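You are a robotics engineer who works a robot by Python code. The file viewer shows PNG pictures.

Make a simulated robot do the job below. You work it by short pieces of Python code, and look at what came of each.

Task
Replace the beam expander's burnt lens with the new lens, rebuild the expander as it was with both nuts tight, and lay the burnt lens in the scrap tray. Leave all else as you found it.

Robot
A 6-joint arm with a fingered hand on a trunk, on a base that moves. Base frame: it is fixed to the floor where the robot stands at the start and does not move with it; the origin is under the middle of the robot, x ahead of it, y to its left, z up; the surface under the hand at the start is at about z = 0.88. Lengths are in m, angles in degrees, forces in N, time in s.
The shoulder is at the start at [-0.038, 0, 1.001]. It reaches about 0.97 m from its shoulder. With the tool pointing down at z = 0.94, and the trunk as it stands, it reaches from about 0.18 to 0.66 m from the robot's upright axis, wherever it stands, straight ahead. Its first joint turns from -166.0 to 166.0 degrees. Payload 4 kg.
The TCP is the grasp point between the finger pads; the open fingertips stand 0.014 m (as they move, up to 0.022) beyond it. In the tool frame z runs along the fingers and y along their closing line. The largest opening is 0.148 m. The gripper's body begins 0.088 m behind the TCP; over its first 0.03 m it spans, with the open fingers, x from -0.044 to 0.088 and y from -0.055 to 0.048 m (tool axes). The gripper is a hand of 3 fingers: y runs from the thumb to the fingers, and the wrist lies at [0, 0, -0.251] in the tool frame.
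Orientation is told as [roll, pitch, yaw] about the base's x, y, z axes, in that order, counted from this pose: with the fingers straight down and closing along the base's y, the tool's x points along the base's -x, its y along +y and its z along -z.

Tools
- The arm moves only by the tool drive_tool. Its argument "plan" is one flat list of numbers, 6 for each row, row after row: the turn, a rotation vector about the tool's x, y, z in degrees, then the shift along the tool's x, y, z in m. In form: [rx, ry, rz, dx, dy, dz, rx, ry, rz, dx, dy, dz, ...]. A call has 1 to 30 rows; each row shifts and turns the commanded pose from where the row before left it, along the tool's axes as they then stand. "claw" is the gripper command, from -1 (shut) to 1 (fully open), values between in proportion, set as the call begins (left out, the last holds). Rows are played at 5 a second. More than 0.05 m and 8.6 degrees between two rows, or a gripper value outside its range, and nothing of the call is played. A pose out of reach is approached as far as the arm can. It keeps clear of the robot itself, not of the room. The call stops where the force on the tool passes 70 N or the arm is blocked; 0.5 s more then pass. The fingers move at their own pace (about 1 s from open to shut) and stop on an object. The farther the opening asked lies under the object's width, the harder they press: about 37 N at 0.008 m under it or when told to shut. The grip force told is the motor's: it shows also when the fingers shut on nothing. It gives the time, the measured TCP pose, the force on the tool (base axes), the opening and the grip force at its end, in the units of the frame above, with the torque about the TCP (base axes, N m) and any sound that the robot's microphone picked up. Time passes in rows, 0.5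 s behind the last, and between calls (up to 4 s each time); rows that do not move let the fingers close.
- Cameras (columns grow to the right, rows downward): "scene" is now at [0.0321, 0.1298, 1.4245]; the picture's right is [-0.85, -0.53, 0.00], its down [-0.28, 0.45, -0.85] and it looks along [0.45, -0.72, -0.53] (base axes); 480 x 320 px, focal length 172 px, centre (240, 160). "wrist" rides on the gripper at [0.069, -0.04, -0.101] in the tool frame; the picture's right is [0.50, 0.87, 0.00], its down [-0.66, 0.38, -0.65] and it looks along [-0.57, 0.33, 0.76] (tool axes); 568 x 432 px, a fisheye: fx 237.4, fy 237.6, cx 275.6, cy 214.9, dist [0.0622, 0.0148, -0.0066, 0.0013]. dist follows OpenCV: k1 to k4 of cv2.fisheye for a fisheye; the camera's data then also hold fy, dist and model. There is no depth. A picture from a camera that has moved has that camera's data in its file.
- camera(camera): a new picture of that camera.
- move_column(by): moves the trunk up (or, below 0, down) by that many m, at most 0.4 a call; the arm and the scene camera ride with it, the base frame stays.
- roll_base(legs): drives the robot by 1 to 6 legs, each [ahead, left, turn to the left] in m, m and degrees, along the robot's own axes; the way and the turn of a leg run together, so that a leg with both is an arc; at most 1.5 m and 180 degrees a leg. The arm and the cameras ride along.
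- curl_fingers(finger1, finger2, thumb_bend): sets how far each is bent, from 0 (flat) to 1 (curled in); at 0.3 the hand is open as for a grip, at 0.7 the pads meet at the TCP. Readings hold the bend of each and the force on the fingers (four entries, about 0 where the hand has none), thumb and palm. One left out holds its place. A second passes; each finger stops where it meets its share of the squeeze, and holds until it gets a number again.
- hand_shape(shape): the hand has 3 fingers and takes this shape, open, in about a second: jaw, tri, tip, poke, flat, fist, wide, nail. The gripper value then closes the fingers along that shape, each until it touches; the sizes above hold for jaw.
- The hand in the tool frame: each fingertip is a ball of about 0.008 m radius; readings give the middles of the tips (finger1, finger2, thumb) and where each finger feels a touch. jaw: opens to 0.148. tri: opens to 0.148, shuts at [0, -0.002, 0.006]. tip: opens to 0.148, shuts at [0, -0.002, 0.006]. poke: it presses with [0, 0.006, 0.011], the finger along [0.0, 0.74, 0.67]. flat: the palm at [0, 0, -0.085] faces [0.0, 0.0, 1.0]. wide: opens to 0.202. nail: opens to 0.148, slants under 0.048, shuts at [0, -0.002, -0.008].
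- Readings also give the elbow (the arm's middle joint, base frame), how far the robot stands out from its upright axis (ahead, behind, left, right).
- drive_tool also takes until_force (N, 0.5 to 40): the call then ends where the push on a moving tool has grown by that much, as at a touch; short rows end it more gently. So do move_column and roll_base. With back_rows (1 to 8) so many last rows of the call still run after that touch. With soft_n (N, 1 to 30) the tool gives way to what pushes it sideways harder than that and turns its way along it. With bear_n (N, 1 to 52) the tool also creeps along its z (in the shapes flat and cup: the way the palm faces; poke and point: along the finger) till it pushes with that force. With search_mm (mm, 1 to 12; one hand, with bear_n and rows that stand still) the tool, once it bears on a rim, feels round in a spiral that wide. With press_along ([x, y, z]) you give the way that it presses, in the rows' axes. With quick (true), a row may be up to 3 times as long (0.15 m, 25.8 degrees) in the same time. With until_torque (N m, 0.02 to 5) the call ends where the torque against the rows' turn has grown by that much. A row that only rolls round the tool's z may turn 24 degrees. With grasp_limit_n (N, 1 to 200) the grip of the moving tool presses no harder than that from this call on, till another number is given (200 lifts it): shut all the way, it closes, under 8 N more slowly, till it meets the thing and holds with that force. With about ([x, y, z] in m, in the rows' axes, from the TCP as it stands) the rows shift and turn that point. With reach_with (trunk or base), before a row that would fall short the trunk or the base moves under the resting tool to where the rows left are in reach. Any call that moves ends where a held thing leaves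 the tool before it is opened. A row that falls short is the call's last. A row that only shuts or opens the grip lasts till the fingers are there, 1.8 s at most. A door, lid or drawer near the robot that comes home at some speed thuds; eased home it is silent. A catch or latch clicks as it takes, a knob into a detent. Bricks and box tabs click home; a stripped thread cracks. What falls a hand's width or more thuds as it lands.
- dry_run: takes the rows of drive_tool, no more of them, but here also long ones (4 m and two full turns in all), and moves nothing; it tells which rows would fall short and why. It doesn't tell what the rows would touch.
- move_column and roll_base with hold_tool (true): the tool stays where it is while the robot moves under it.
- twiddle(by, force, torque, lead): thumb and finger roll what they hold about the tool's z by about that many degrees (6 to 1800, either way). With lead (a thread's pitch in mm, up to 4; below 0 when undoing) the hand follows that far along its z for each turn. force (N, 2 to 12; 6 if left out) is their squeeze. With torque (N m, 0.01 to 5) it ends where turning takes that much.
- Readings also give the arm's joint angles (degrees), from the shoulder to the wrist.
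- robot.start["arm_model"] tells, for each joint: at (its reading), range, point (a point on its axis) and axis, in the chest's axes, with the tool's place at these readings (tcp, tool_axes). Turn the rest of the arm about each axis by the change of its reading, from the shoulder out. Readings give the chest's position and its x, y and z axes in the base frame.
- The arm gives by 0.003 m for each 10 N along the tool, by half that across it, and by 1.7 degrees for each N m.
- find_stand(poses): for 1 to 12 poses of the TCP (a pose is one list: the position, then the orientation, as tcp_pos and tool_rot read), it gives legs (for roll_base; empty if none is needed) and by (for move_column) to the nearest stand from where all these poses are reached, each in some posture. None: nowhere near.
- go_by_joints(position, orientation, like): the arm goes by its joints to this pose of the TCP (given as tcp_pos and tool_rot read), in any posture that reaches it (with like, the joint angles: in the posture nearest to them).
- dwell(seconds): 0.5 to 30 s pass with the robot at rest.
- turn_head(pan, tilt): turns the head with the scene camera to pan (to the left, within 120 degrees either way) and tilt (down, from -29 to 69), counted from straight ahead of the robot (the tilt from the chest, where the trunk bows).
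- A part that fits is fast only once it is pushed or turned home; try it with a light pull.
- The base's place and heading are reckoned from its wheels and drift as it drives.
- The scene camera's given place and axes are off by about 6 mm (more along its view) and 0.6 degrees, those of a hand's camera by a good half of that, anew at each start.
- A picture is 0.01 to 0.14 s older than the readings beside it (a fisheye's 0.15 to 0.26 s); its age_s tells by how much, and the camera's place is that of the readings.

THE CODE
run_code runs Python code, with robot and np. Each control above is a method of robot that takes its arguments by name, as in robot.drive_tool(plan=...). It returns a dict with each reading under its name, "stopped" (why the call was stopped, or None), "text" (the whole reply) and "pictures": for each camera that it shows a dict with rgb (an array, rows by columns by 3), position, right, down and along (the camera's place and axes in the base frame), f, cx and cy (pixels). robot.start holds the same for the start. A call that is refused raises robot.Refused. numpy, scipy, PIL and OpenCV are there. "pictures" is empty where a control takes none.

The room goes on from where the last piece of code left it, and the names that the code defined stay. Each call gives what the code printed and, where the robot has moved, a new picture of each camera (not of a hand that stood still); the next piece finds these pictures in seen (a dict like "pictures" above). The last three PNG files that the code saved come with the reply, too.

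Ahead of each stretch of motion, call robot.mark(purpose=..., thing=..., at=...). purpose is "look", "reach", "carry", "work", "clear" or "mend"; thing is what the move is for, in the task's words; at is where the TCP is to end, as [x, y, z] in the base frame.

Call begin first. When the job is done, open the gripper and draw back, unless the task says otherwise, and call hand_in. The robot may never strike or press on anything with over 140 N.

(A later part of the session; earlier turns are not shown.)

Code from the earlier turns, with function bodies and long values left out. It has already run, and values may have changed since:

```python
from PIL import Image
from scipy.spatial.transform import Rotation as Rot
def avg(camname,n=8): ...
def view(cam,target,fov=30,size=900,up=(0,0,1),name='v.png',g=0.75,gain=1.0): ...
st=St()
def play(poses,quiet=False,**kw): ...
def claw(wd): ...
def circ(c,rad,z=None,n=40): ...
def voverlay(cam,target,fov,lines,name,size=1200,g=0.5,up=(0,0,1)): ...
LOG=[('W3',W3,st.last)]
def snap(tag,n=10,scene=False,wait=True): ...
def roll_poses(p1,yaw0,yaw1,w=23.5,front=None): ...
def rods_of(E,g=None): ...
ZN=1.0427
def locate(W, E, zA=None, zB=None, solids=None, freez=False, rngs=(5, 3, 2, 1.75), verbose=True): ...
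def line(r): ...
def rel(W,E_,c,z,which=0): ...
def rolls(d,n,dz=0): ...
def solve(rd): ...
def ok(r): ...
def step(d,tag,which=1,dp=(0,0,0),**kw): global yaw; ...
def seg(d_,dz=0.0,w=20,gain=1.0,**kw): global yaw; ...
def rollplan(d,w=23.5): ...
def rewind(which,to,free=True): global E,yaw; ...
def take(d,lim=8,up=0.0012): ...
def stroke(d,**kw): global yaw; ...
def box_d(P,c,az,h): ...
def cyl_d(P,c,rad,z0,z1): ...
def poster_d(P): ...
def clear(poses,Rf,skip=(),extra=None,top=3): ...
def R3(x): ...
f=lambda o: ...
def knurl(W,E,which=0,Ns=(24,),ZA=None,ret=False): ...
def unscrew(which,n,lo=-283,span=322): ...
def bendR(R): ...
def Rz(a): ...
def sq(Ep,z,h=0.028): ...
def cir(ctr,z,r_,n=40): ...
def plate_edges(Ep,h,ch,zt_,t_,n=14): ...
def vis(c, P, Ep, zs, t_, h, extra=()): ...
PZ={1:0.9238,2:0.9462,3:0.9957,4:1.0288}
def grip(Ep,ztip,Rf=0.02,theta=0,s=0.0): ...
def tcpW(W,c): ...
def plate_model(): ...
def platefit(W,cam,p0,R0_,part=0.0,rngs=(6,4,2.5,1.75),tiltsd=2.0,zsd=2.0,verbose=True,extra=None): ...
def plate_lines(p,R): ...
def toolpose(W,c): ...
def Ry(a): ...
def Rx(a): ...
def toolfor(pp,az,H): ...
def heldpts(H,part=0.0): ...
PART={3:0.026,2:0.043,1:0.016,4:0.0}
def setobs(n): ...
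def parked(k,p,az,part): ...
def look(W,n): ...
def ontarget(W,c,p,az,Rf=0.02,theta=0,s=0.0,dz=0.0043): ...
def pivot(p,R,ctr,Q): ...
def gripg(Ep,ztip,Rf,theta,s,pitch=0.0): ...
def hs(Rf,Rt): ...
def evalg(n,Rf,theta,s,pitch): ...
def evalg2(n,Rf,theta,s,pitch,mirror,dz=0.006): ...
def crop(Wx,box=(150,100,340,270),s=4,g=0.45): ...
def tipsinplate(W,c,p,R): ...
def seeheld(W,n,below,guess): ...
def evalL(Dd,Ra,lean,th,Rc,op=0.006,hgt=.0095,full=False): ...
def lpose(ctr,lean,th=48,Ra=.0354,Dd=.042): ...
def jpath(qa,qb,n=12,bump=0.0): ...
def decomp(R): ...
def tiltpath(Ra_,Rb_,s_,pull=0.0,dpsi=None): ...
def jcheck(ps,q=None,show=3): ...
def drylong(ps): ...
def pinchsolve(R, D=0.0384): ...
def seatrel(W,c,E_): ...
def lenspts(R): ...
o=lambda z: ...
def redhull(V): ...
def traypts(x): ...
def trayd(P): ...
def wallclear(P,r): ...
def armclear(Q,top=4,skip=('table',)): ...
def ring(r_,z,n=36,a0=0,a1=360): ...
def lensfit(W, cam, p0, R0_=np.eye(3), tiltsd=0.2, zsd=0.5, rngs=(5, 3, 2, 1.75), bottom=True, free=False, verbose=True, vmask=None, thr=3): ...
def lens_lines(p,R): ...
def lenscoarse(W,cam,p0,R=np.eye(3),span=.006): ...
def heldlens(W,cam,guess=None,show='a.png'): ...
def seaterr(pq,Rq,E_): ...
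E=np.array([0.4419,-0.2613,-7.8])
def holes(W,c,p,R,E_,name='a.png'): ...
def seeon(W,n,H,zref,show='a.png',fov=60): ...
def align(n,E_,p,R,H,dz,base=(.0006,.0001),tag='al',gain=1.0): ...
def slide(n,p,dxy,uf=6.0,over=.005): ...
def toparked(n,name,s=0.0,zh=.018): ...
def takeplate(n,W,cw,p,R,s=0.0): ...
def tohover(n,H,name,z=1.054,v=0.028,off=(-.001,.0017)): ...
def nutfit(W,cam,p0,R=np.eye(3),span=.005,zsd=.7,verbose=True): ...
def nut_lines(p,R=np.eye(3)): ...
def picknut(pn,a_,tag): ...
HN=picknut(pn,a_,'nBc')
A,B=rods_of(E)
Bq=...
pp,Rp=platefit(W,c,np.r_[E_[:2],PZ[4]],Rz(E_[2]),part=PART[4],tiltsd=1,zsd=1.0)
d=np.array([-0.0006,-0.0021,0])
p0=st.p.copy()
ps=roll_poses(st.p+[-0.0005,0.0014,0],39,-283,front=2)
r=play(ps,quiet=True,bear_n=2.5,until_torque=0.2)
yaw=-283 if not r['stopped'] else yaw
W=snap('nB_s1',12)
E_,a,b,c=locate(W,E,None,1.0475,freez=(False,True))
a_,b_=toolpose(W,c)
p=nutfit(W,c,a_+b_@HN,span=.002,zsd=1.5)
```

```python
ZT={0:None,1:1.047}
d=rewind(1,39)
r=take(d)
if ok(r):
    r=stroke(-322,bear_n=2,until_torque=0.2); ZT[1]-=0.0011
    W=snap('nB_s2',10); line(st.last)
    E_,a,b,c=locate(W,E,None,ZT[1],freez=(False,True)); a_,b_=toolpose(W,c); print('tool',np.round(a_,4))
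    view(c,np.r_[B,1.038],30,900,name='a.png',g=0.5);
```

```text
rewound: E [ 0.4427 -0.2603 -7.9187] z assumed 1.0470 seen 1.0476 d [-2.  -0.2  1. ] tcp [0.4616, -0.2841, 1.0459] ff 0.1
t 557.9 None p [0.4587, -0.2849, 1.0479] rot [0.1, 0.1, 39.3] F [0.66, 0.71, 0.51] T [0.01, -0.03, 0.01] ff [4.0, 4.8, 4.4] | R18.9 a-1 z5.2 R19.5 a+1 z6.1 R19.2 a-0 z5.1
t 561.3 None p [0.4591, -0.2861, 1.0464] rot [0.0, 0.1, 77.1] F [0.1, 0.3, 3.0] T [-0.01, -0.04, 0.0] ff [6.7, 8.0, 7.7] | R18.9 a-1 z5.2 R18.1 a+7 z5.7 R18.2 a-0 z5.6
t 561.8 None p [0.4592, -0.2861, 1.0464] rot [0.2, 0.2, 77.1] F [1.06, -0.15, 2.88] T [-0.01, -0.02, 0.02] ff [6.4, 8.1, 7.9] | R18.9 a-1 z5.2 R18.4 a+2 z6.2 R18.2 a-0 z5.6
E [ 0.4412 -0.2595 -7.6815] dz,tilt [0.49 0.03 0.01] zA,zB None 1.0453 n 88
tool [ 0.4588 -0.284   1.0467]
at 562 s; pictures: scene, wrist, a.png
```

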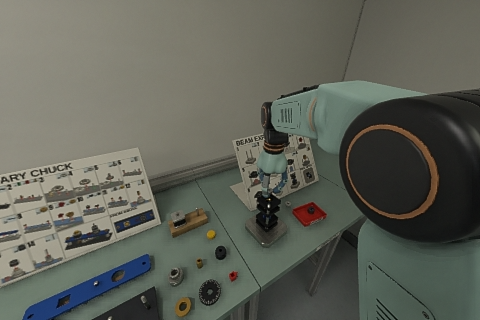

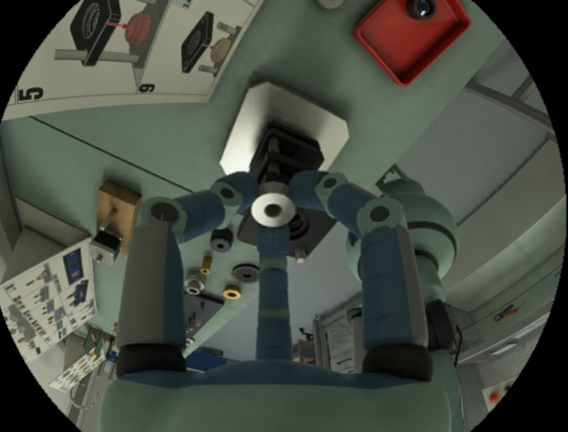

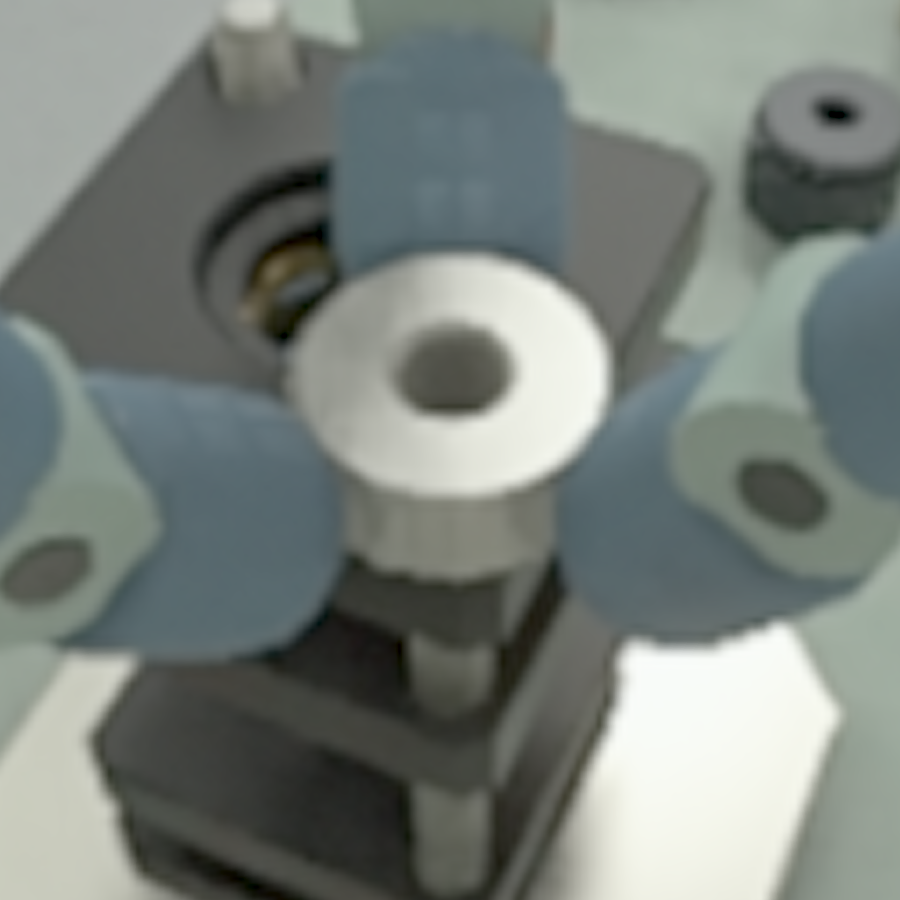

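```python
tot=644
for k in range(2):
    d=rewind(1,39)
    r=take(d)
    if not ok(r): break
    r=stroke(-322,bear_n=2,until_torque=0.15); tot+=39-yaw; ZT[1]-=0.0011*(39-yaw)/322
    if not ok(r): break
W=snap('nB_s4',12); line(st.last)
E_,a,b,c=locate(W,E,None,ZT[1],freez=(False,True)); a_,b_=toolpose(W,c); print('tool',np.round(a_,4),'tot',tot,'yaw',yaw,ZT)
pp,Rp=platefit(W,c,np.r_[E_[:2],PZ[4]],Rz(E_[2]),part=PART[4],tiltsd=1,zsd=1.0)
view(c,np.r_[B,1.038],30,900,name='a.png',g=0.5);
```

```text
rewound: E [ 0.4416 -0.2601 -8.0047] z assumed 1.0459 seen 1.0463 d [1.8 0.2 0.4] tcp [0.4588, -0.2857, 1.0468] ff 0.1
t 567.7 None p [0.4608, -0.2841, 1.0466] rot [0.2, -0.1, 39.1] F [-0.15, -0.15, 0.08] T [0.0, -0.01, -0.01] ff [5.1, 5.4, 6.3] | R17.9 a-1 z4.7 R18.4 a+1 z6.0 R19.2 a+1 z6.1
t 571.1 None p [0.4603, -0.2846, 1.0436] rot [-0.2, -0.1, 76.7] F [-0.1, -1.1, 3.0] T [-0.01, -0.03, 0.01] ff [5.9, 6.4, 7.6] | R17.9 a-1 z4.7 R18.1 a+1 z5.3 R18.1 a-1 z6.0
rewound: E [ 0.4427 -0.26   -8.3165] z assumed 1.0448 seen 1.0457 d [0.9 1.  0.4] tcp [0.4589, -0.2861, 1.0425] ff 0.1
t 577.9 None p [0.4598, -0.2844, 1.0439] rot [0.0, 0.1, 39.0] F [-0.4, 0.0, 0.01] T [-0.01, 0.03, 0.0] ff [6.7, 5.8, 5.8] | R18.8 a-1 z5.9 R18.1 a-0 z5.4 R19.0 a+0 z5.1
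t 581.4 None p [0.4591, -0.2858, 1.0411] rot [0.1, -0.3, 77.1] F [-2.4, -1.4, 2.4] T [0.08, -0.01, 0.05] ff [5.5, 9.9, 7.6] | R17.9 a+3 z4.1 R18.5 a-5 z5.0 R19.0 a+0 z5.1
t 581.9 None p [0.4588, -0.2857, 1.041] rot [0.1, -0.3, 76.9] F [-2.46, -1.95, 3.02] T [0.05, 0.01, 0.07] ff [5.5, 10.0, 7.7] | R18.1 a-1 z4.1 R18.5 a-5 z5.0 R20.5 a-1 z4.6
E [ 0.4409 -0.2606 -7.5359] dz,tilt [0.54 0.04 0.03] zA,zB None 1.0441 n 87
tool [ 0.4581 -0.2847  1.0427] tot 1288 yaw -283 {0: None, 1: 1.0436999999999996}
plate p [ 0.4421 -0.2614  1.0298] rpy [ 0.16  0.34 -8.22] n 45 med 0.15 x [ 1.2 -0.7  0.8  0.2  0.3 -0.7]
at 582 s; pictures: scene, wrist, a.png
```

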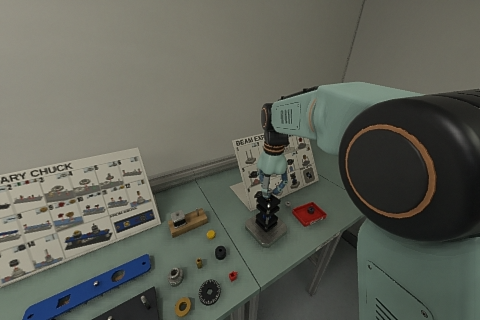

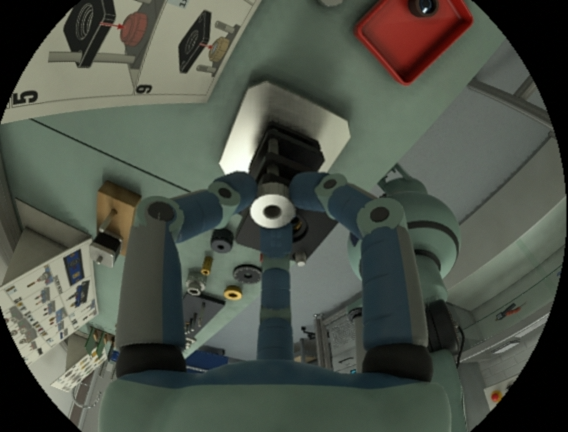

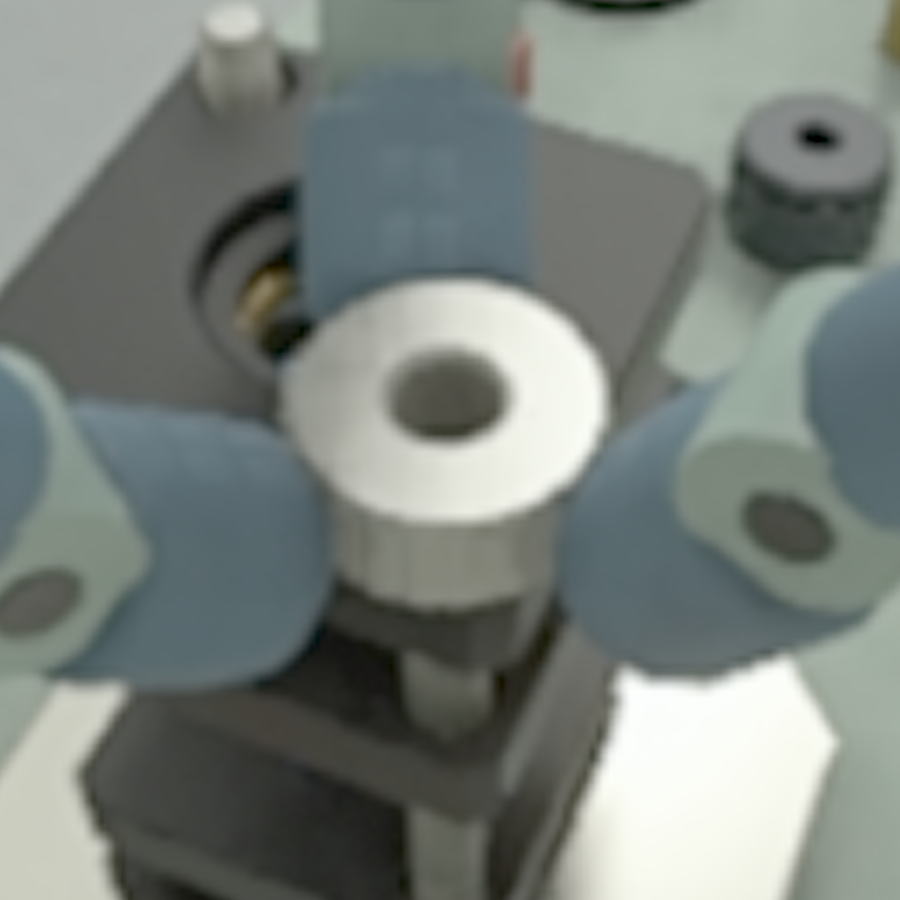

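```python
def rewind2(which,to,dp=(0,0,0)):
    global yaw,E
    r=play([(st.p+np.array(dp),st.R)],quiet=True,claw=claw(0.033))
    if r['stopped']: line(r)
    r=play(roll_poses(st.p,yaw,to),quiet=True)
    if r['stopped']: line(r); raise Exception('stopped')
    yaw=to
    W=snap('rw',10); zs=dict(ZT)
    E_,a,b,c=locate(W,E,zs[0],zs[1],verbose=False); E=0.7*E+0.3*E_
    E2,a2,b2,c2=locate(W,E_,zs[0],zs[1],freez=(which==0,which==1),verbose=False)
    d=rel(W,E_,c,ZT[which],which); print('rewound: E',np.round(E_,4),'z assumed %.4f seen %.4f'%(ZT[which],(a2,b2)[which]),'d',np.round(d*1e3,1),'tcp',st.last['tcp_pos'],'ff',max(st.last['finger forces']))
    return d
ZT[1]=1.044
d=rewind2(1,39,dp=(0,0,.003))
r=take(d,up=0.0015)
if ok(r):
    r=seg(-322,dz=-0.0005,w=23.5,until_torque=0.1); tot+=39-yaw; ZT[1]-=0.0011*(39-yaw)/322
W=snap('nB_s5',12); line(st.last)
E_,a,b,c=locate(W,E,None,ZT[1],freez=(False,True)); a_,b_=toolpose(W,c); print('tool',np.round(a_,4),'tot',tot,'yaw',yaw,ZT)
pp,Rp=platefit(W,c,np.r_[E_[:2],PZ[4]],Rz(E_[2]),part=PART[4],tiltsd=1,zsd=1.0)
view(c,np.r_[B,1.038],30,900,name='a.png',g=0.5);
```

```text
rewound: E [ 0.4426 -0.2607 -7.9105] z assumed 1.0440 seen 1.0443 d [-0.   0.4 -0.5] tcp [0.4597, -0.2842, 1.0436] ff 0.1
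t 588.2 None p [0.461, -0.2842, 1.0441] rot [0.4, 0.0, 39.1] F [-0.62, -0.2, -0.05] T [0.05, 0.01, -0.01] ff [4.4, 3.7, 3.6] | R19.9 a+1 z5.7 R17.3 a-5 z4.3 R18.9 a+1 z5.8
yaw -283 z 1.0443 t 592.1 None p [0.4592, -0.285, 1.0431] rot [0.1, -0.3, 77.6] F [-0.6, 0.9, -1.5] T [0.01, 0.01, 0.07] ff [6.0, 4.8, 6.1] | R19.1 a-2 z6.7 R17.3 a-5 z4.3 R18.9 a+1 z5.8
t 592.6 None p [0.4593, -0.2851, 1.0432] rot [0.1, -0.3, 77.6] F [-0.99, 0.3, -1.69] T [0.01, -0.03, 0.06] ff [5.9, 4.7, 5.8] | R19.1 a-2 z6.7 R17.3 a-5 z4.3 R18.9 a+1 z5.8
E [ 0.4408 -0.2611 -7.6805] dz,tilt [0.6  0.02 0.04] zA,zB None 1.043 n 86
tool [ 0.459  -0.2842  1.044 ] tot 1610 yaw -283 {0: None, 1: 1.0429}
plate p [ 0.4414 -0.2631  1.031 ] rpy [ 0.85  0.72 -6.03] n 36 med 0.16 x [ 0.7 -2.   2.   0.9  0.6  1.7]
at 593 s; pictures: scene, wrist, a.png
```

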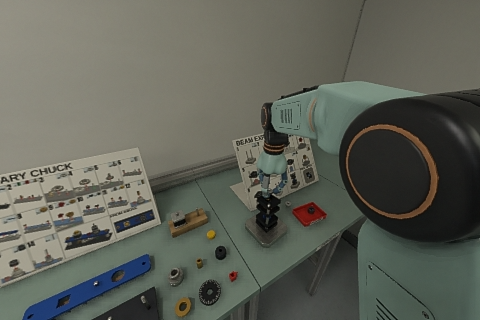

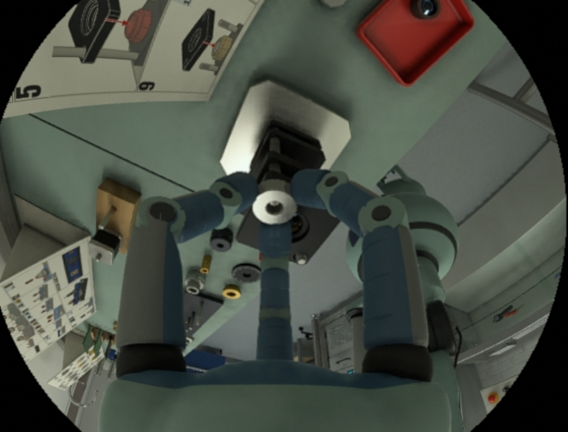

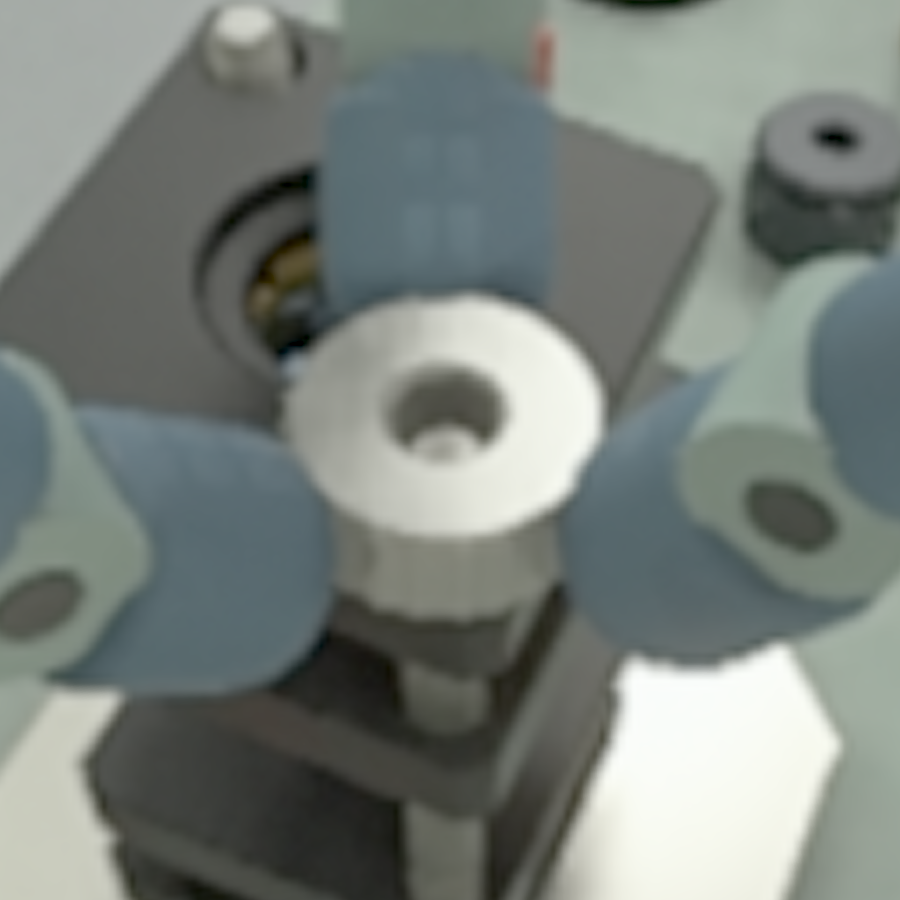

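```python
for i,(tag,W_,rd) in enumerate(LOG):
    if i<75 or i>len(LOG)-10: print(i,tag,rd['time'],rd['tcp_pos'],rd['tool_rot'][2])
print(st.last['touch'],st.last['finger forces'])
V=view(c,np.r_[E_[:2],1.02],45,1000,name='a.png',g=0.45)
S=avg('scene',10); view(S,np.r_[E_[:2],1.0],14,900,name='b.png',g=0.5);
```

```text
0 W3 12.4 [0.4173, -0.2443, 1.1057] -120.4
1 W4 15.6 [0.4231, -0.2392, 1.0643] -119.9
2 W5 17.6 [0.4232, -0.242, 1.0441] -119.9
3 W6 36.3 [0.4262, -0.2389, 1.0447] -30.5
4 W7 40.0 [0.4222, -0.2398, 1.0476] 78.2
5 W8 41.9 [0.4218, -0.2399, 1.0474] 78.4
6 W9 47.2 [0.4253, -0.2411, 1.0504] 38.4
7 W10 48.9 [0.4227, -0.2383, 1.0569] 38.2
8 W11 52.9 [0.4236, -0.2345, 1.044] 78.1
9 W12 55.3 [0.4242, -0.2373, 1.042] 78.1
10 W13 60.9 [0.4243, -0.2354, 1.0431] 123.1
11 Wa 63.9 [0.4241, -0.2375, 1.0422] 140.8
12 Wb 65.0 [0.4241, -0.2376, 1.0432] 145.7
13 Wc1 73.8 [0.4242, -0.2383, 1.0432] -161.7
14 Wc2 78.4 [0.4226, -0.2368, 1.0408] -140.1
15 Wd 81.2 [0.4227, -0.238, 1.0415] -139.9
16 We 86.1 [0.4221, -0.2384, 1.0417] -120.5
17 Wf 89.4 [0.4244, -0.2388, 1.0479] -115.3
18 Wg 90.9 [0.4228, -0.2402, 1.041] -115.2
19 Wh 93.5 [0.4219, -0.2375, 1.0437] -115.2
20 Wi 98.1 [0.422, -0.2364, 1.0409] -126.8
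21 s 99.4 [0.4228, -0.2373, 1.0413] -114.7
22 s 100.5 [0.4228, -0.2366, 1.0405] -109.9
23 s 101.5 [0.4231, -0.2365, 1.0405] -105.4
24 s 102.6 [0.4228, -0.2363, 1.0404] -101.0
25 Wj 106.4 [0.4237, -0.2365, 1.0492] -68.9
26 Wk 112.5 [0.4215, -0.241, 1.0416] -46.9
27 Wl 113.9 [0.4221, -0.2402, 1.0418] -47.0
28 Wm 117.2 [0.4593, -0.2847, 1.0593] -125.0
29 B0 119.9 [0.454, -0.2862, 1.043] -125.0
30 sB 121.0 [0.4569, -0.2859, 1.0434] -117.3
31 sB 121.9 [0.4569, -0.2855, 1.0435] -109.4
32 sB 122.8 [0.4567, -0.2861, 1.0436] -103.5
33 sB 123.9 [0.4544, -0.2872, 1.0428] -99.8
34 sB 125.3 [0.4541, -0.2876, 1.0427] -96.8
35 sB 125.8 [0.4539, -0.2877, 1.0427] -95.1
36 sB 126.3 [0.4539, -0.2875, 1.043] -92.8
37 sB 128.0 [0.454, -0.2879, 1.043] -90.8
38 sB 129.2 [0.4556, -0.2854, 1.0511] -87.9
39 B1 131.6 [0.4572, -0.2839, 1.0518] -87.9
40 B2 134.4 [0.4592, -0.2862, 1.0423] -88.3
41 sB 135.1 [0.458, -0.2847, 1.0421] -81.4
42 sB 135.9 [0.4576, -0.286, 1.0405] -74.4
43 sB 137.9 [0.4581, -0.2855, 1.0416] -68.4
44 sB 139.2 [0.4584, -0.2852, 1.0418] -62.6
45 sB 140.4 [0.4585, -0.2869, 1.042] -57.7
46 sB 142.4 [0.4571, -0.2875, 1.0426] -53.4
47 B3 144.9 [0.457, -0.288, 1.0425] -53.4
48 sB 148.5 [0.4584, -0.2841, 1.044] -33.3
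49 sB 150.4 [0.4584, -0.285, 1.0445] -13.3
50 sB 152.3 [0.4589, -0.2854, 1.0447] -6.7
51 sB 153.6 [0.4588, -0.2853, 1.0447] 0.8
52 sB 154.7 [0.4588, -0.2855, 1.0447] 7.4
53 sB 156.0 [0.4599, -0.2865, 1.0439] 14.5
54 sB 158.1 [0.4603, -0.2856, 1.0443] 36.7
55 B4 163.9 [0.4604, -0.2848, 1.043] 76.5
56 B5 173.5 [0.4602, -0.2859, 1.0453] 37.1
57 rw 179.1 [0.4592, -0.2856, 1.045] 76.9
58 rw 189.2 [0.4592, -0.2861, 1.0481] 76.8
59 rw 198.7 [0.4596, -0.2849, 1.0498] 76.8
60 rw 208.1 [0.4609, -0.2843, 1.0495] 77.1
61 B6 213.4 [0.4594, -0.2849, 1.0568] 38.8
62 pB 217.6 [0.429, -0.4961, 0.9186] -75.2
63 pB2 220.5 [0.4261, -0.4971, 0.8961] -75.2
64 leftB 223.3 [0.4258, -0.498, 0.932] -79.9
65 A0 228.3 [0.4262, -0.2387, 1.0601] 119.8
66 A0 228.3 [0.4262, -0.2387, 1.0601] 119.8
67 A1 229.9 [0.4245, -0.2383, 1.0442] 119.8
68 A2 231.8 [0.4245, -0.2385, 1.0438] 119.8
69 sA 233.6 [0.4241, -0.2387, 1.0441] 135.9
70 sA 234.9 [0.4244, -0.2386, 1.0441] 142.0
71 rw 243.6 [0.4225, -0.2374, 1.0477] 77.1
72 rw 253.5 [0.4239, -0.2361, 1.0475] 77.1
73 rw 263.2 [0.4239, -0.2377, 1.0488] 77.1
74 rw 272.7 [0.4244, -0.2379, 1.05] 77.1
161 nB_on 547.8 [0.4605, -0.2874, 1.0463] 39.1
162 nB_s1 551.8 [0.4599, -0.2844, 1.0458] 77.1
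163 rw 556.9 [0.4616, -0.2841, 1.0459] 39.3
164 nB_s2 561.8 [0.4592, -0.2861, 1.0464] 77.1
165 rw 566.7 [0.4588, -0.2857, 1.0468] 39.2
166 rw 576.2 [0.4589, -0.2861, 1.0425] 39.0
167 nB_s4 581.9 [0.4588, -0.2857, 1.041] 76.9
168 rw 586.8 [0.4597, -0.2842, 1.0436] 39.1
169 nB_s5 592.6 [0.4593, -0.2851, 1.0432] 77.6
[[0.0121, 0.0058, 0.0065], [-0.0101, 0.0053, 0.0054], [0.0013, -0.0132, 0.0054]] [5.9, 4.7, 0.0, 0.0, 5.8, 0.0]
at 593 s; pictures: a.png, b.png
```

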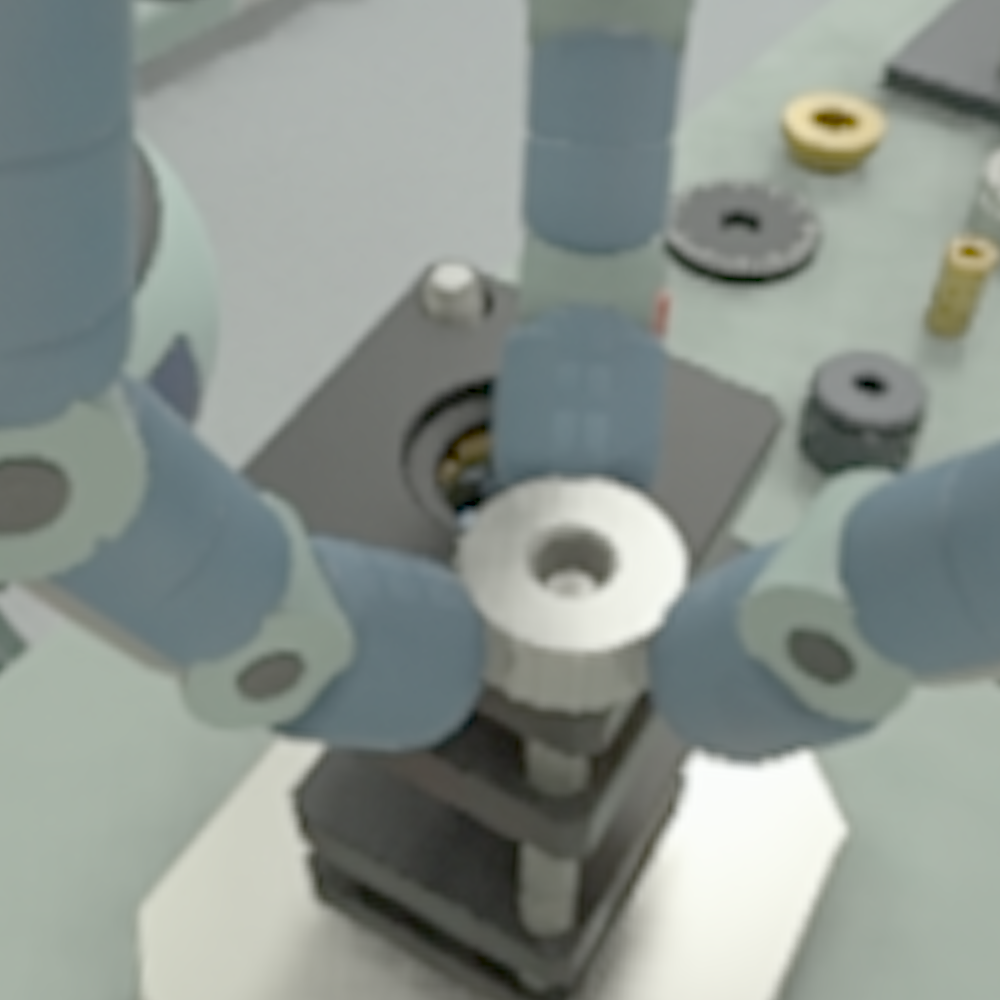

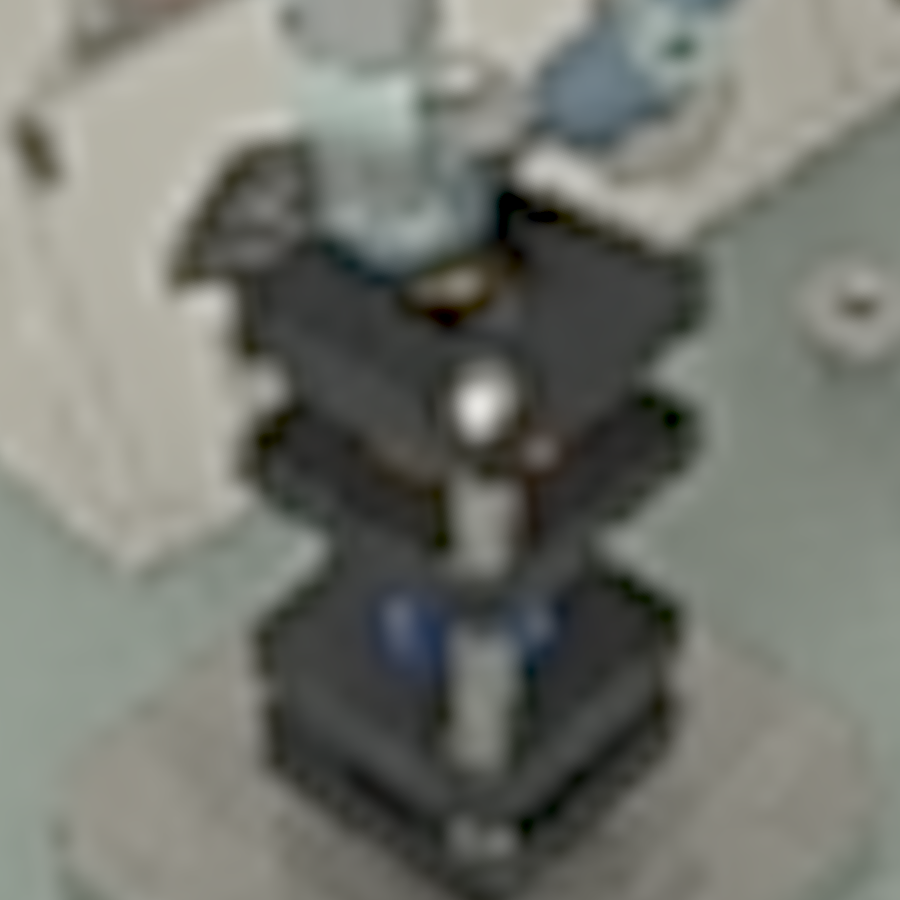

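```python
ims=[]
for i in (28,40,54,55,56,57,167,169):
    tag,W_,rd=LOG[i]; W_['rd']=W_.get('rd',rd)
    try:
        E0,a0,b0,c0=locate(W_,E,ZN if i<60 else None,1.0435,freez=(True,True),verbose=False)
        print(i,tag,'yaw',rd['tool_rot'][2],'zA',a0 and round(a0,4),'zB',round(b0,4),np.round(E0,4))
        V=view(c0,np.r_[rods_of(E0)[1],1.036],32,450,name=None,g=0.5); ims.append(V['rgb'])
    except Exception as e: print(i,e)
Image.fromarray(np.vstack([np.hstack(ims[:4]),np.hstack(ims[4:8])])).save('a.png')
ax=np.r_[rods_of(E)[1]-rods_of(E)[0],0]; ax/=np.linalg.norm(ax); axr=np.cross([0,0,1],ax)
for t0 in (0,2,3,4,5):
    pp,Rp=platefit(W,c,np.r_[E_[:2],PZ[4]+t0*.0002],Rot.from_rotvec(axr*np.radians(t0)).as_matrix()@Rz(E_[2]),part=PART[4],tiltsd=3,zsd=1.5,rngs=(3,2.5,1.75))
    print('   tilt toward B',np.degrees(np.arcsin(Rp[:,2]@ax)),'across',np.degrees(np.arcsin(Rp[:,2]@axr)))
pp,Rp=platefit(W,c,np.r_[E_[:2],PZ[4]+.0006],Rot.from_rotvec(axr*np.radians(3)).as_matrix()@Rz(E_[2]),part=PART[4],tiltsd=3,zsd=1.5,rngs=(3,2.5,1.75))
voverlay(c,np.r_[E_[:2],1.025],40,plate_lines(pp,Rp),'b.png',size=900,g=0.45);
```

```text
28 Wm yaw -125.0 zA 1.0426 zB 1.0426 [ 0.4402 -0.2606 -9.8311]
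40 B2 yaw -88.3 zA 1.0457 zB 1.0437 [ 0.4422 -0.2613 -7.8582]
54 sB yaw 36.7 zA 1.044 zB 1.043 [ 0.4427 -0.26   -7.8442]
55 B4 yaw 76.5 zA 1.0437 zB 1.0439 [ 0.443  -0.2603 -7.511 ]
56 B5 yaw 37.1 zA 1.0436 zB 1.0441 [ 0.4426 -0.2605 -7.9143]
57 rw yaw 76.9 zA 1.043 zB 1.0441 [ 0.4413 -0.2592 -7.6109]
167 nB_s4 yaw 76.9 zA None zB 1.0441 [ 0.4409 -0.2606 -7.5355]
169 nB_s5 yaw 77.6 zA None zB 1.043 [ 0.4408 -0.2611 -7.6817]
plate p [ 0.4424 -0.2626  1.031 ] rpy [ 2.65  3.52 -6.97] n 39 med 0.1 x [ 1.6 -1.5  2.   3.1  3.2  0.6]
   tilt toward B 4.346572931554324 across 0.6890169235851537
plate p [ 0.4434 -0.2629  1.0317] rpy [ 2.35  5.2  -6.8 ] n 43 med 0.12 x [ 2.6 -1.9  2.3  1.4  3.6  0.8]
   tilt toward B 5.297129965614792 across 2.115841251531786
plate p [ 0.4434 -0.2629  1.0317] rpy [ 2.44  5.29 -6.78] n 43 med 0.13 x [ 2.6 -1.9  2.1  0.7  3.1  0.8]
   tilt toward B 5.416346992317867 across 2.1213735793098087
plate p [ 0.4434 -0.2629  1.0316] rpy [ 2.52  5.41 -6.75] n 43 med 0.14 x [ 2.7 -1.9  1.8  0.   2.6  0.9]
   tilt toward B 5.562475484760318 across 2.1582495917146196
plate p [ 0.4433 -0.2628  1.0315] rpy [ 2.7   5.45 -6.83] n 42 med 0.13 x [ 2.6 -1.8  1.5 -0.6  2.   0.8]
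   tilt toward B 5.719480069078683 across 2.0543758016066116
plate p [ 0.4434 -0.2629  1.0317] rpy [ 2.44  5.29 -6.78] n 43 med 0.13 x [ 2.6 -1.9  2.1  0.7  3.1  0.8]
at 593 s; pictures: a.png, b.png
```

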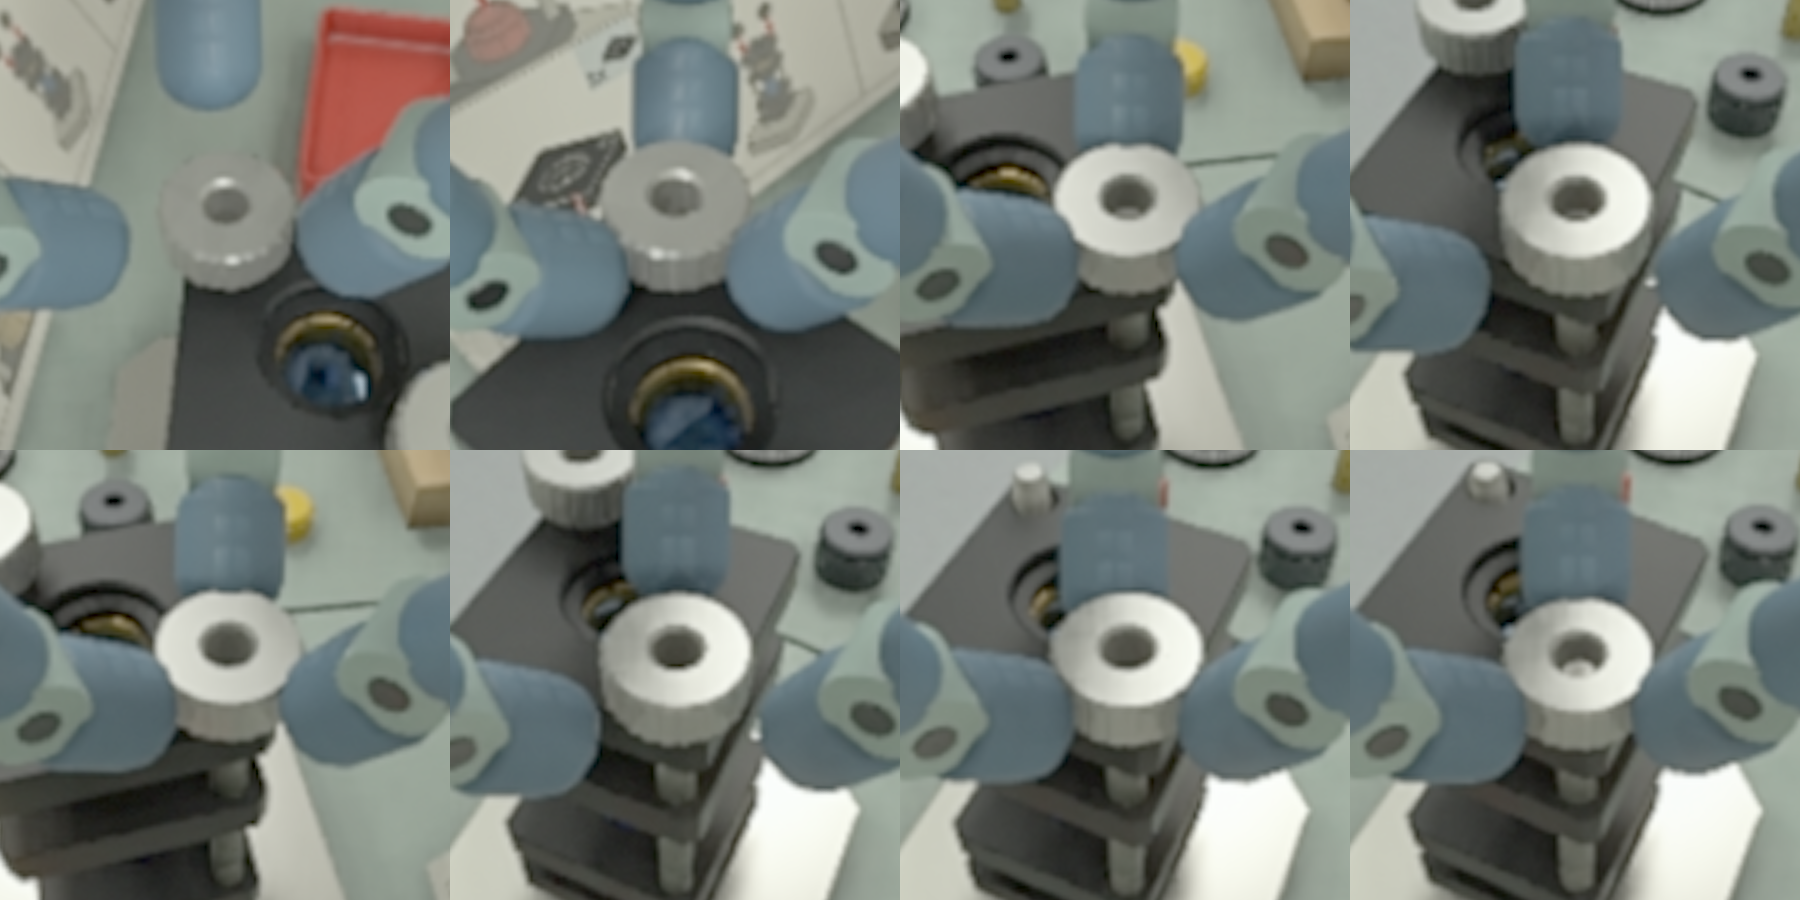

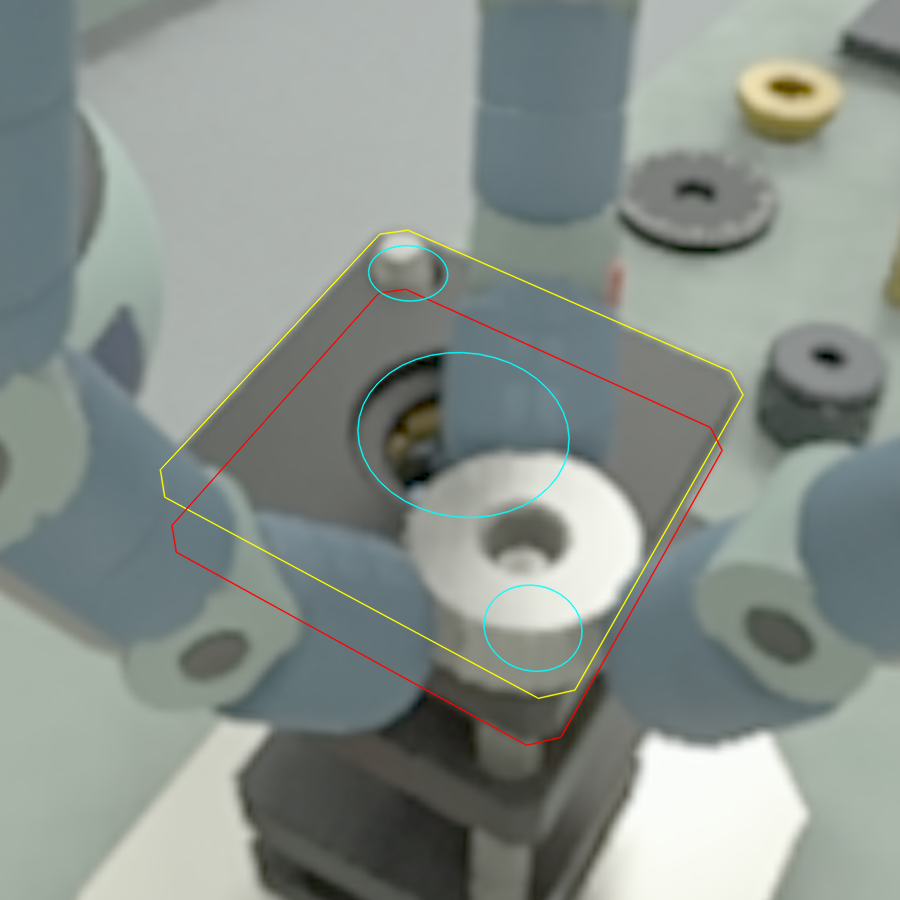

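```python
robot.mark(purpose='mend',thing='nut',at=[float(B[0]),float(B[1]),1.045])
def tiltfit(W,c,E_,t0s=(0,2,4),show='b.png',fov=50):
    best=None
    for t0 in t0s:
        pp,Rp=platefit(W,c,np.r_[E_[:2],PZ[4]+t0*.0002],Rot.from_rotvec(axr*np.radians(t0)).as_matrix()@Rz(E_[2]),part=PART[4],tiltsd=3,zsd=1.0,rngs=(3,2.5,1.75),verbose=False)
        print('   start',t0,'tilt toward B %.2f across %.2f'%(np.degrees(np.arcsin(Rp[:,2]@ax)),np.degrees(np.arcsin(Rp[:,2]@axr))),'rel',np.round((pp-np.r_[E_[:2],PZ[4]])*1e3,1),'az %.1f'%(np.degrees(np.arctan2(Rp[1,0],Rp[0,0]))-E_[2]))
    A_,B_=rods_of(E_)
    if show: voverlay(c,np.r_[E_[:2],1.025],fov,plate_lines(pp,Rp)+[(circ(A_,.0025,1.037),(0,255,0))],show,size=900,g=0.45)
    return pp,Rp
r=seg(100,dz=0.001,w=23.5,gain=0); tot-=100; ZT[1]+=0.00035
W=snap('nB_b1',14); line(st.last)
E_,a,b,c=locate(W,E,None,ZT[1],freez=(False,True)); a_,b_=toolpose(W,c); print('tool',np.round(a_,4),'tot',tot,'yaw',yaw,ZT)
pp,Rp=tiltfit(W,c,E_)
view(c,np.r_[E_[:2],1.02],50,900,name='a.png',g=0.45);
```

```text
yaw -183 z 1.0453 t 594.2 None p [0.4598, -0.2846, 1.0436] rot [-0.1, -0.4, 177.2] F [-2.4, -1.8, -0.9] T [-0.04, 0.02, 0.0] ff [5.3, 6.1, 4.4] | R20.2 a+4 z6.4 R19.3 a+5 z4.7 R18.0 a-2 z4.4
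t 594.7 None p [0.4597, -0.2847, 1.0437] rot [-0.1, -0.4, 177.2] F [-2.03, -2.0, -1.53] T [0.0, 0.0, -0.04] ff [5.4, 6.2, 4.5] | R19.0 a+5 z5.8 R19.3 a+3 z5.0 R18.0 a-2 z4.4
E [ 0.4419 -0.2613 -7.2765] dz,tilt [ 0.05 -0.01 -0.  ] zA,zB None 1.0434 n 89
tool [ 0.4594 -0.2848  1.0447] tot 1510 yaw -183 {0: None, 1: 1.04325}
   start 0 tilt toward B 2.73 across 1.91 rel [-0.2  0.1  0.3] az 0.6
   start 2 tilt toward B 2.47 across 2.02 rel [0.1 0.5 0.7] az 0.9
   start 4 tilt toward B 3.23 across 1.37 rel [0.2 0.3 1. ] az 0.6
at 595 s; pictures: scene, wrist, b.png, a.png
```

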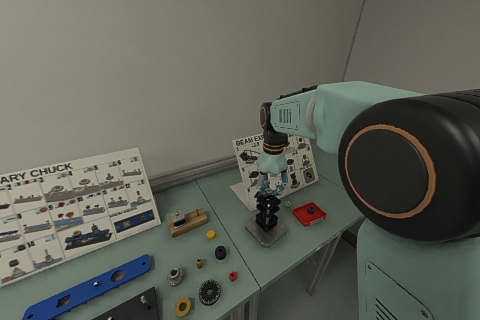

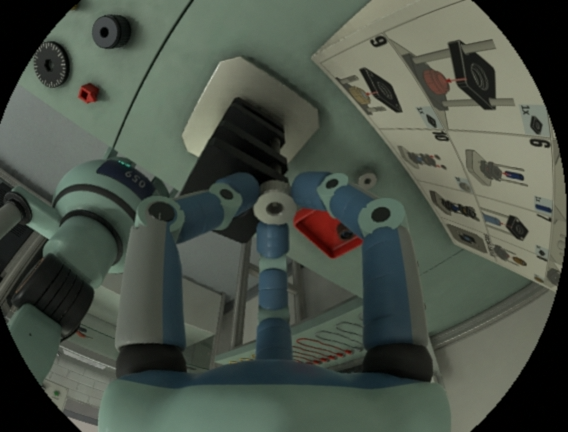

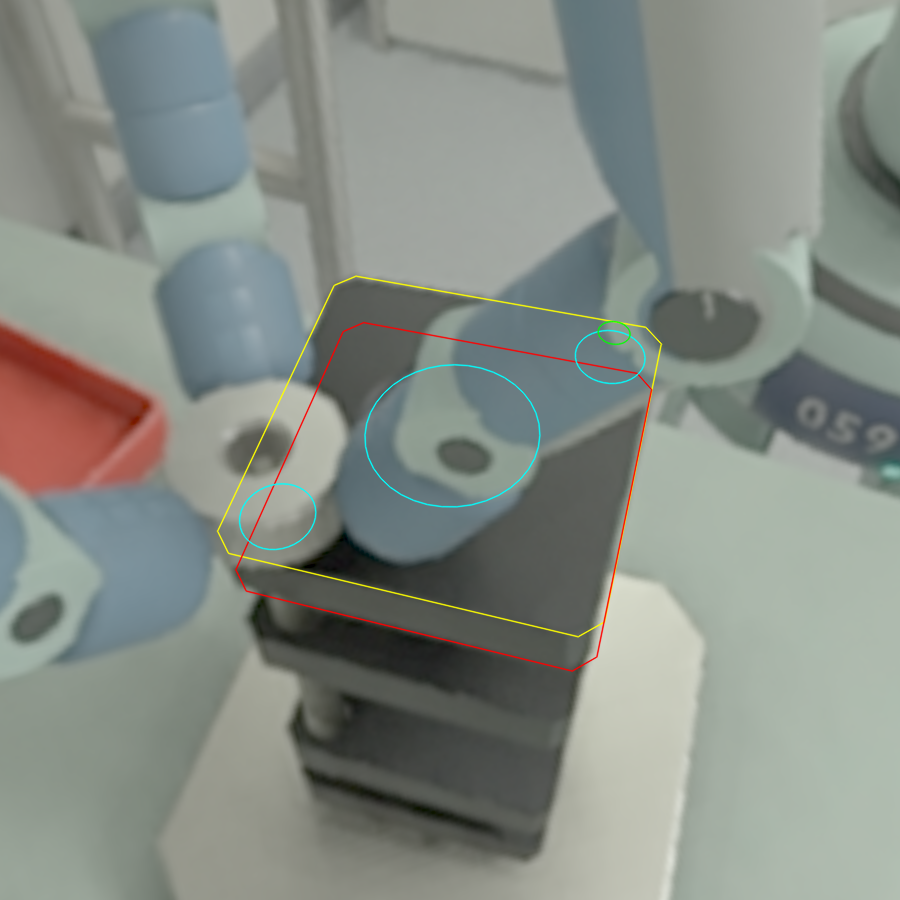

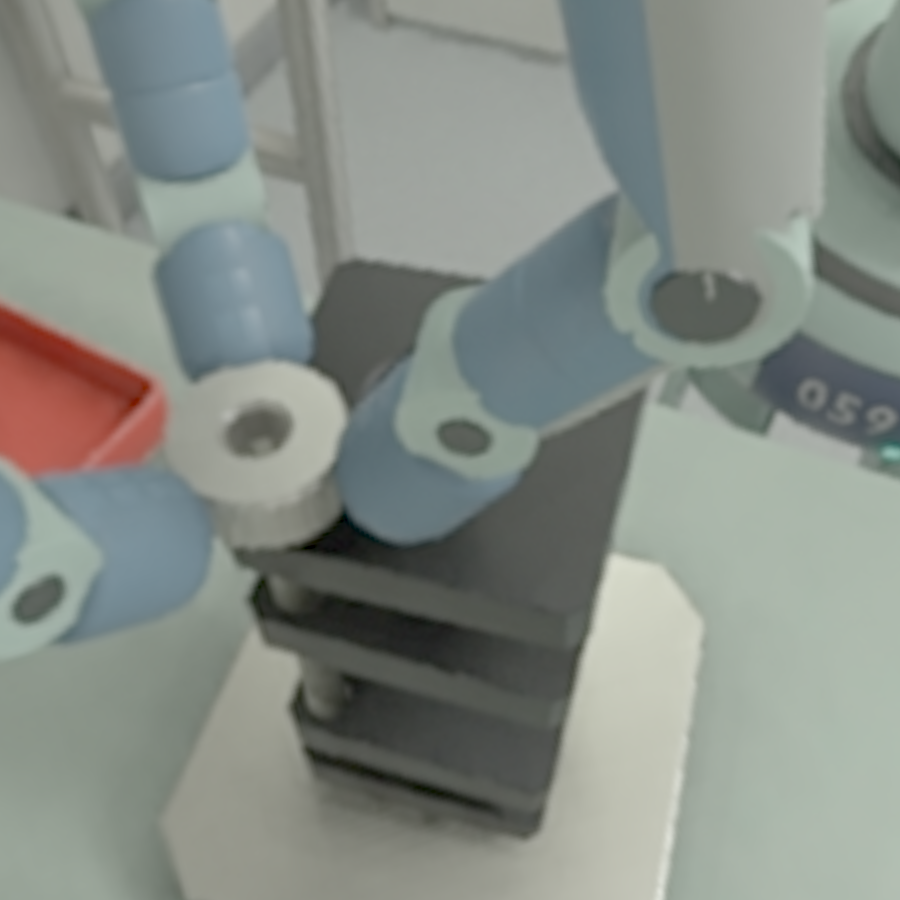

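```python
r=seg(95,dz=0.0008,w=23.5,gain=1.0); tot-=95; ZT[1]+=0.00033
W=snap('nB_b2',14); line(st.last)
E_,a,b,c=locate(W,E,None,ZT[1],freez=(False,True)); a_,b_=toolpose(W,c); print('tool',np.round(a_,4),'tot',tot,'yaw',yaw,ZT)
pp,Rp=tiltfit(W,c,E_,t0s=(0,1,2))
view(c,np.r_[E_[:2],1.02],50,900,name='a.png',g=0.45);
```

```text
yaw -88 z 1.0459 t 596.3 None p [0.4601, -0.2859, 1.044] rot [-0.2, 0.3, -87.9] F [-2.2, -1.1, -0.9] T [0.01, 0.04, -0.02] ff [5.5, 5.5, 5.2] | R18.6 a+0 z6.0 R18.2 a+2 z4.6 R19.1 a-1 z5.6
t 596.8 None p [0.4601, -0.2859, 1.044] rot [-0.3, 0.4, -88.1] F [-1.5, -1.88, -1.3] T [-0.01, 0.05, 0.01] ff [5.9, 5.7, 5.6] | R18.6 a+0 z6.0 R18.2 a+2 z4.6 R19.1 a-1 z5.6
E [ 0.4427 -0.2603 -7.6949] dz,tilt [ 0.41  0.01 -0.  ] zA,zB None 1.0424 n 84
tool [ 0.4613 -0.2848  1.0442] tot 1415 yaw -88 {0: None, 1: 1.04358}
   start 0 tilt toward B 1.58 across -0.39 rel [ 0.2 -0.5 -0. ] az -0.8
   start 1 tilt toward B 2.51 across -0.22 rel [ 0.3 -0.5  0.2] az -0.9
   start 2 tilt toward B 2.58 across -0.32 rel [0.8 0.3 0.5] az 1.5
at 597 s; pictures: scene, wrist, b.png, a.png
```

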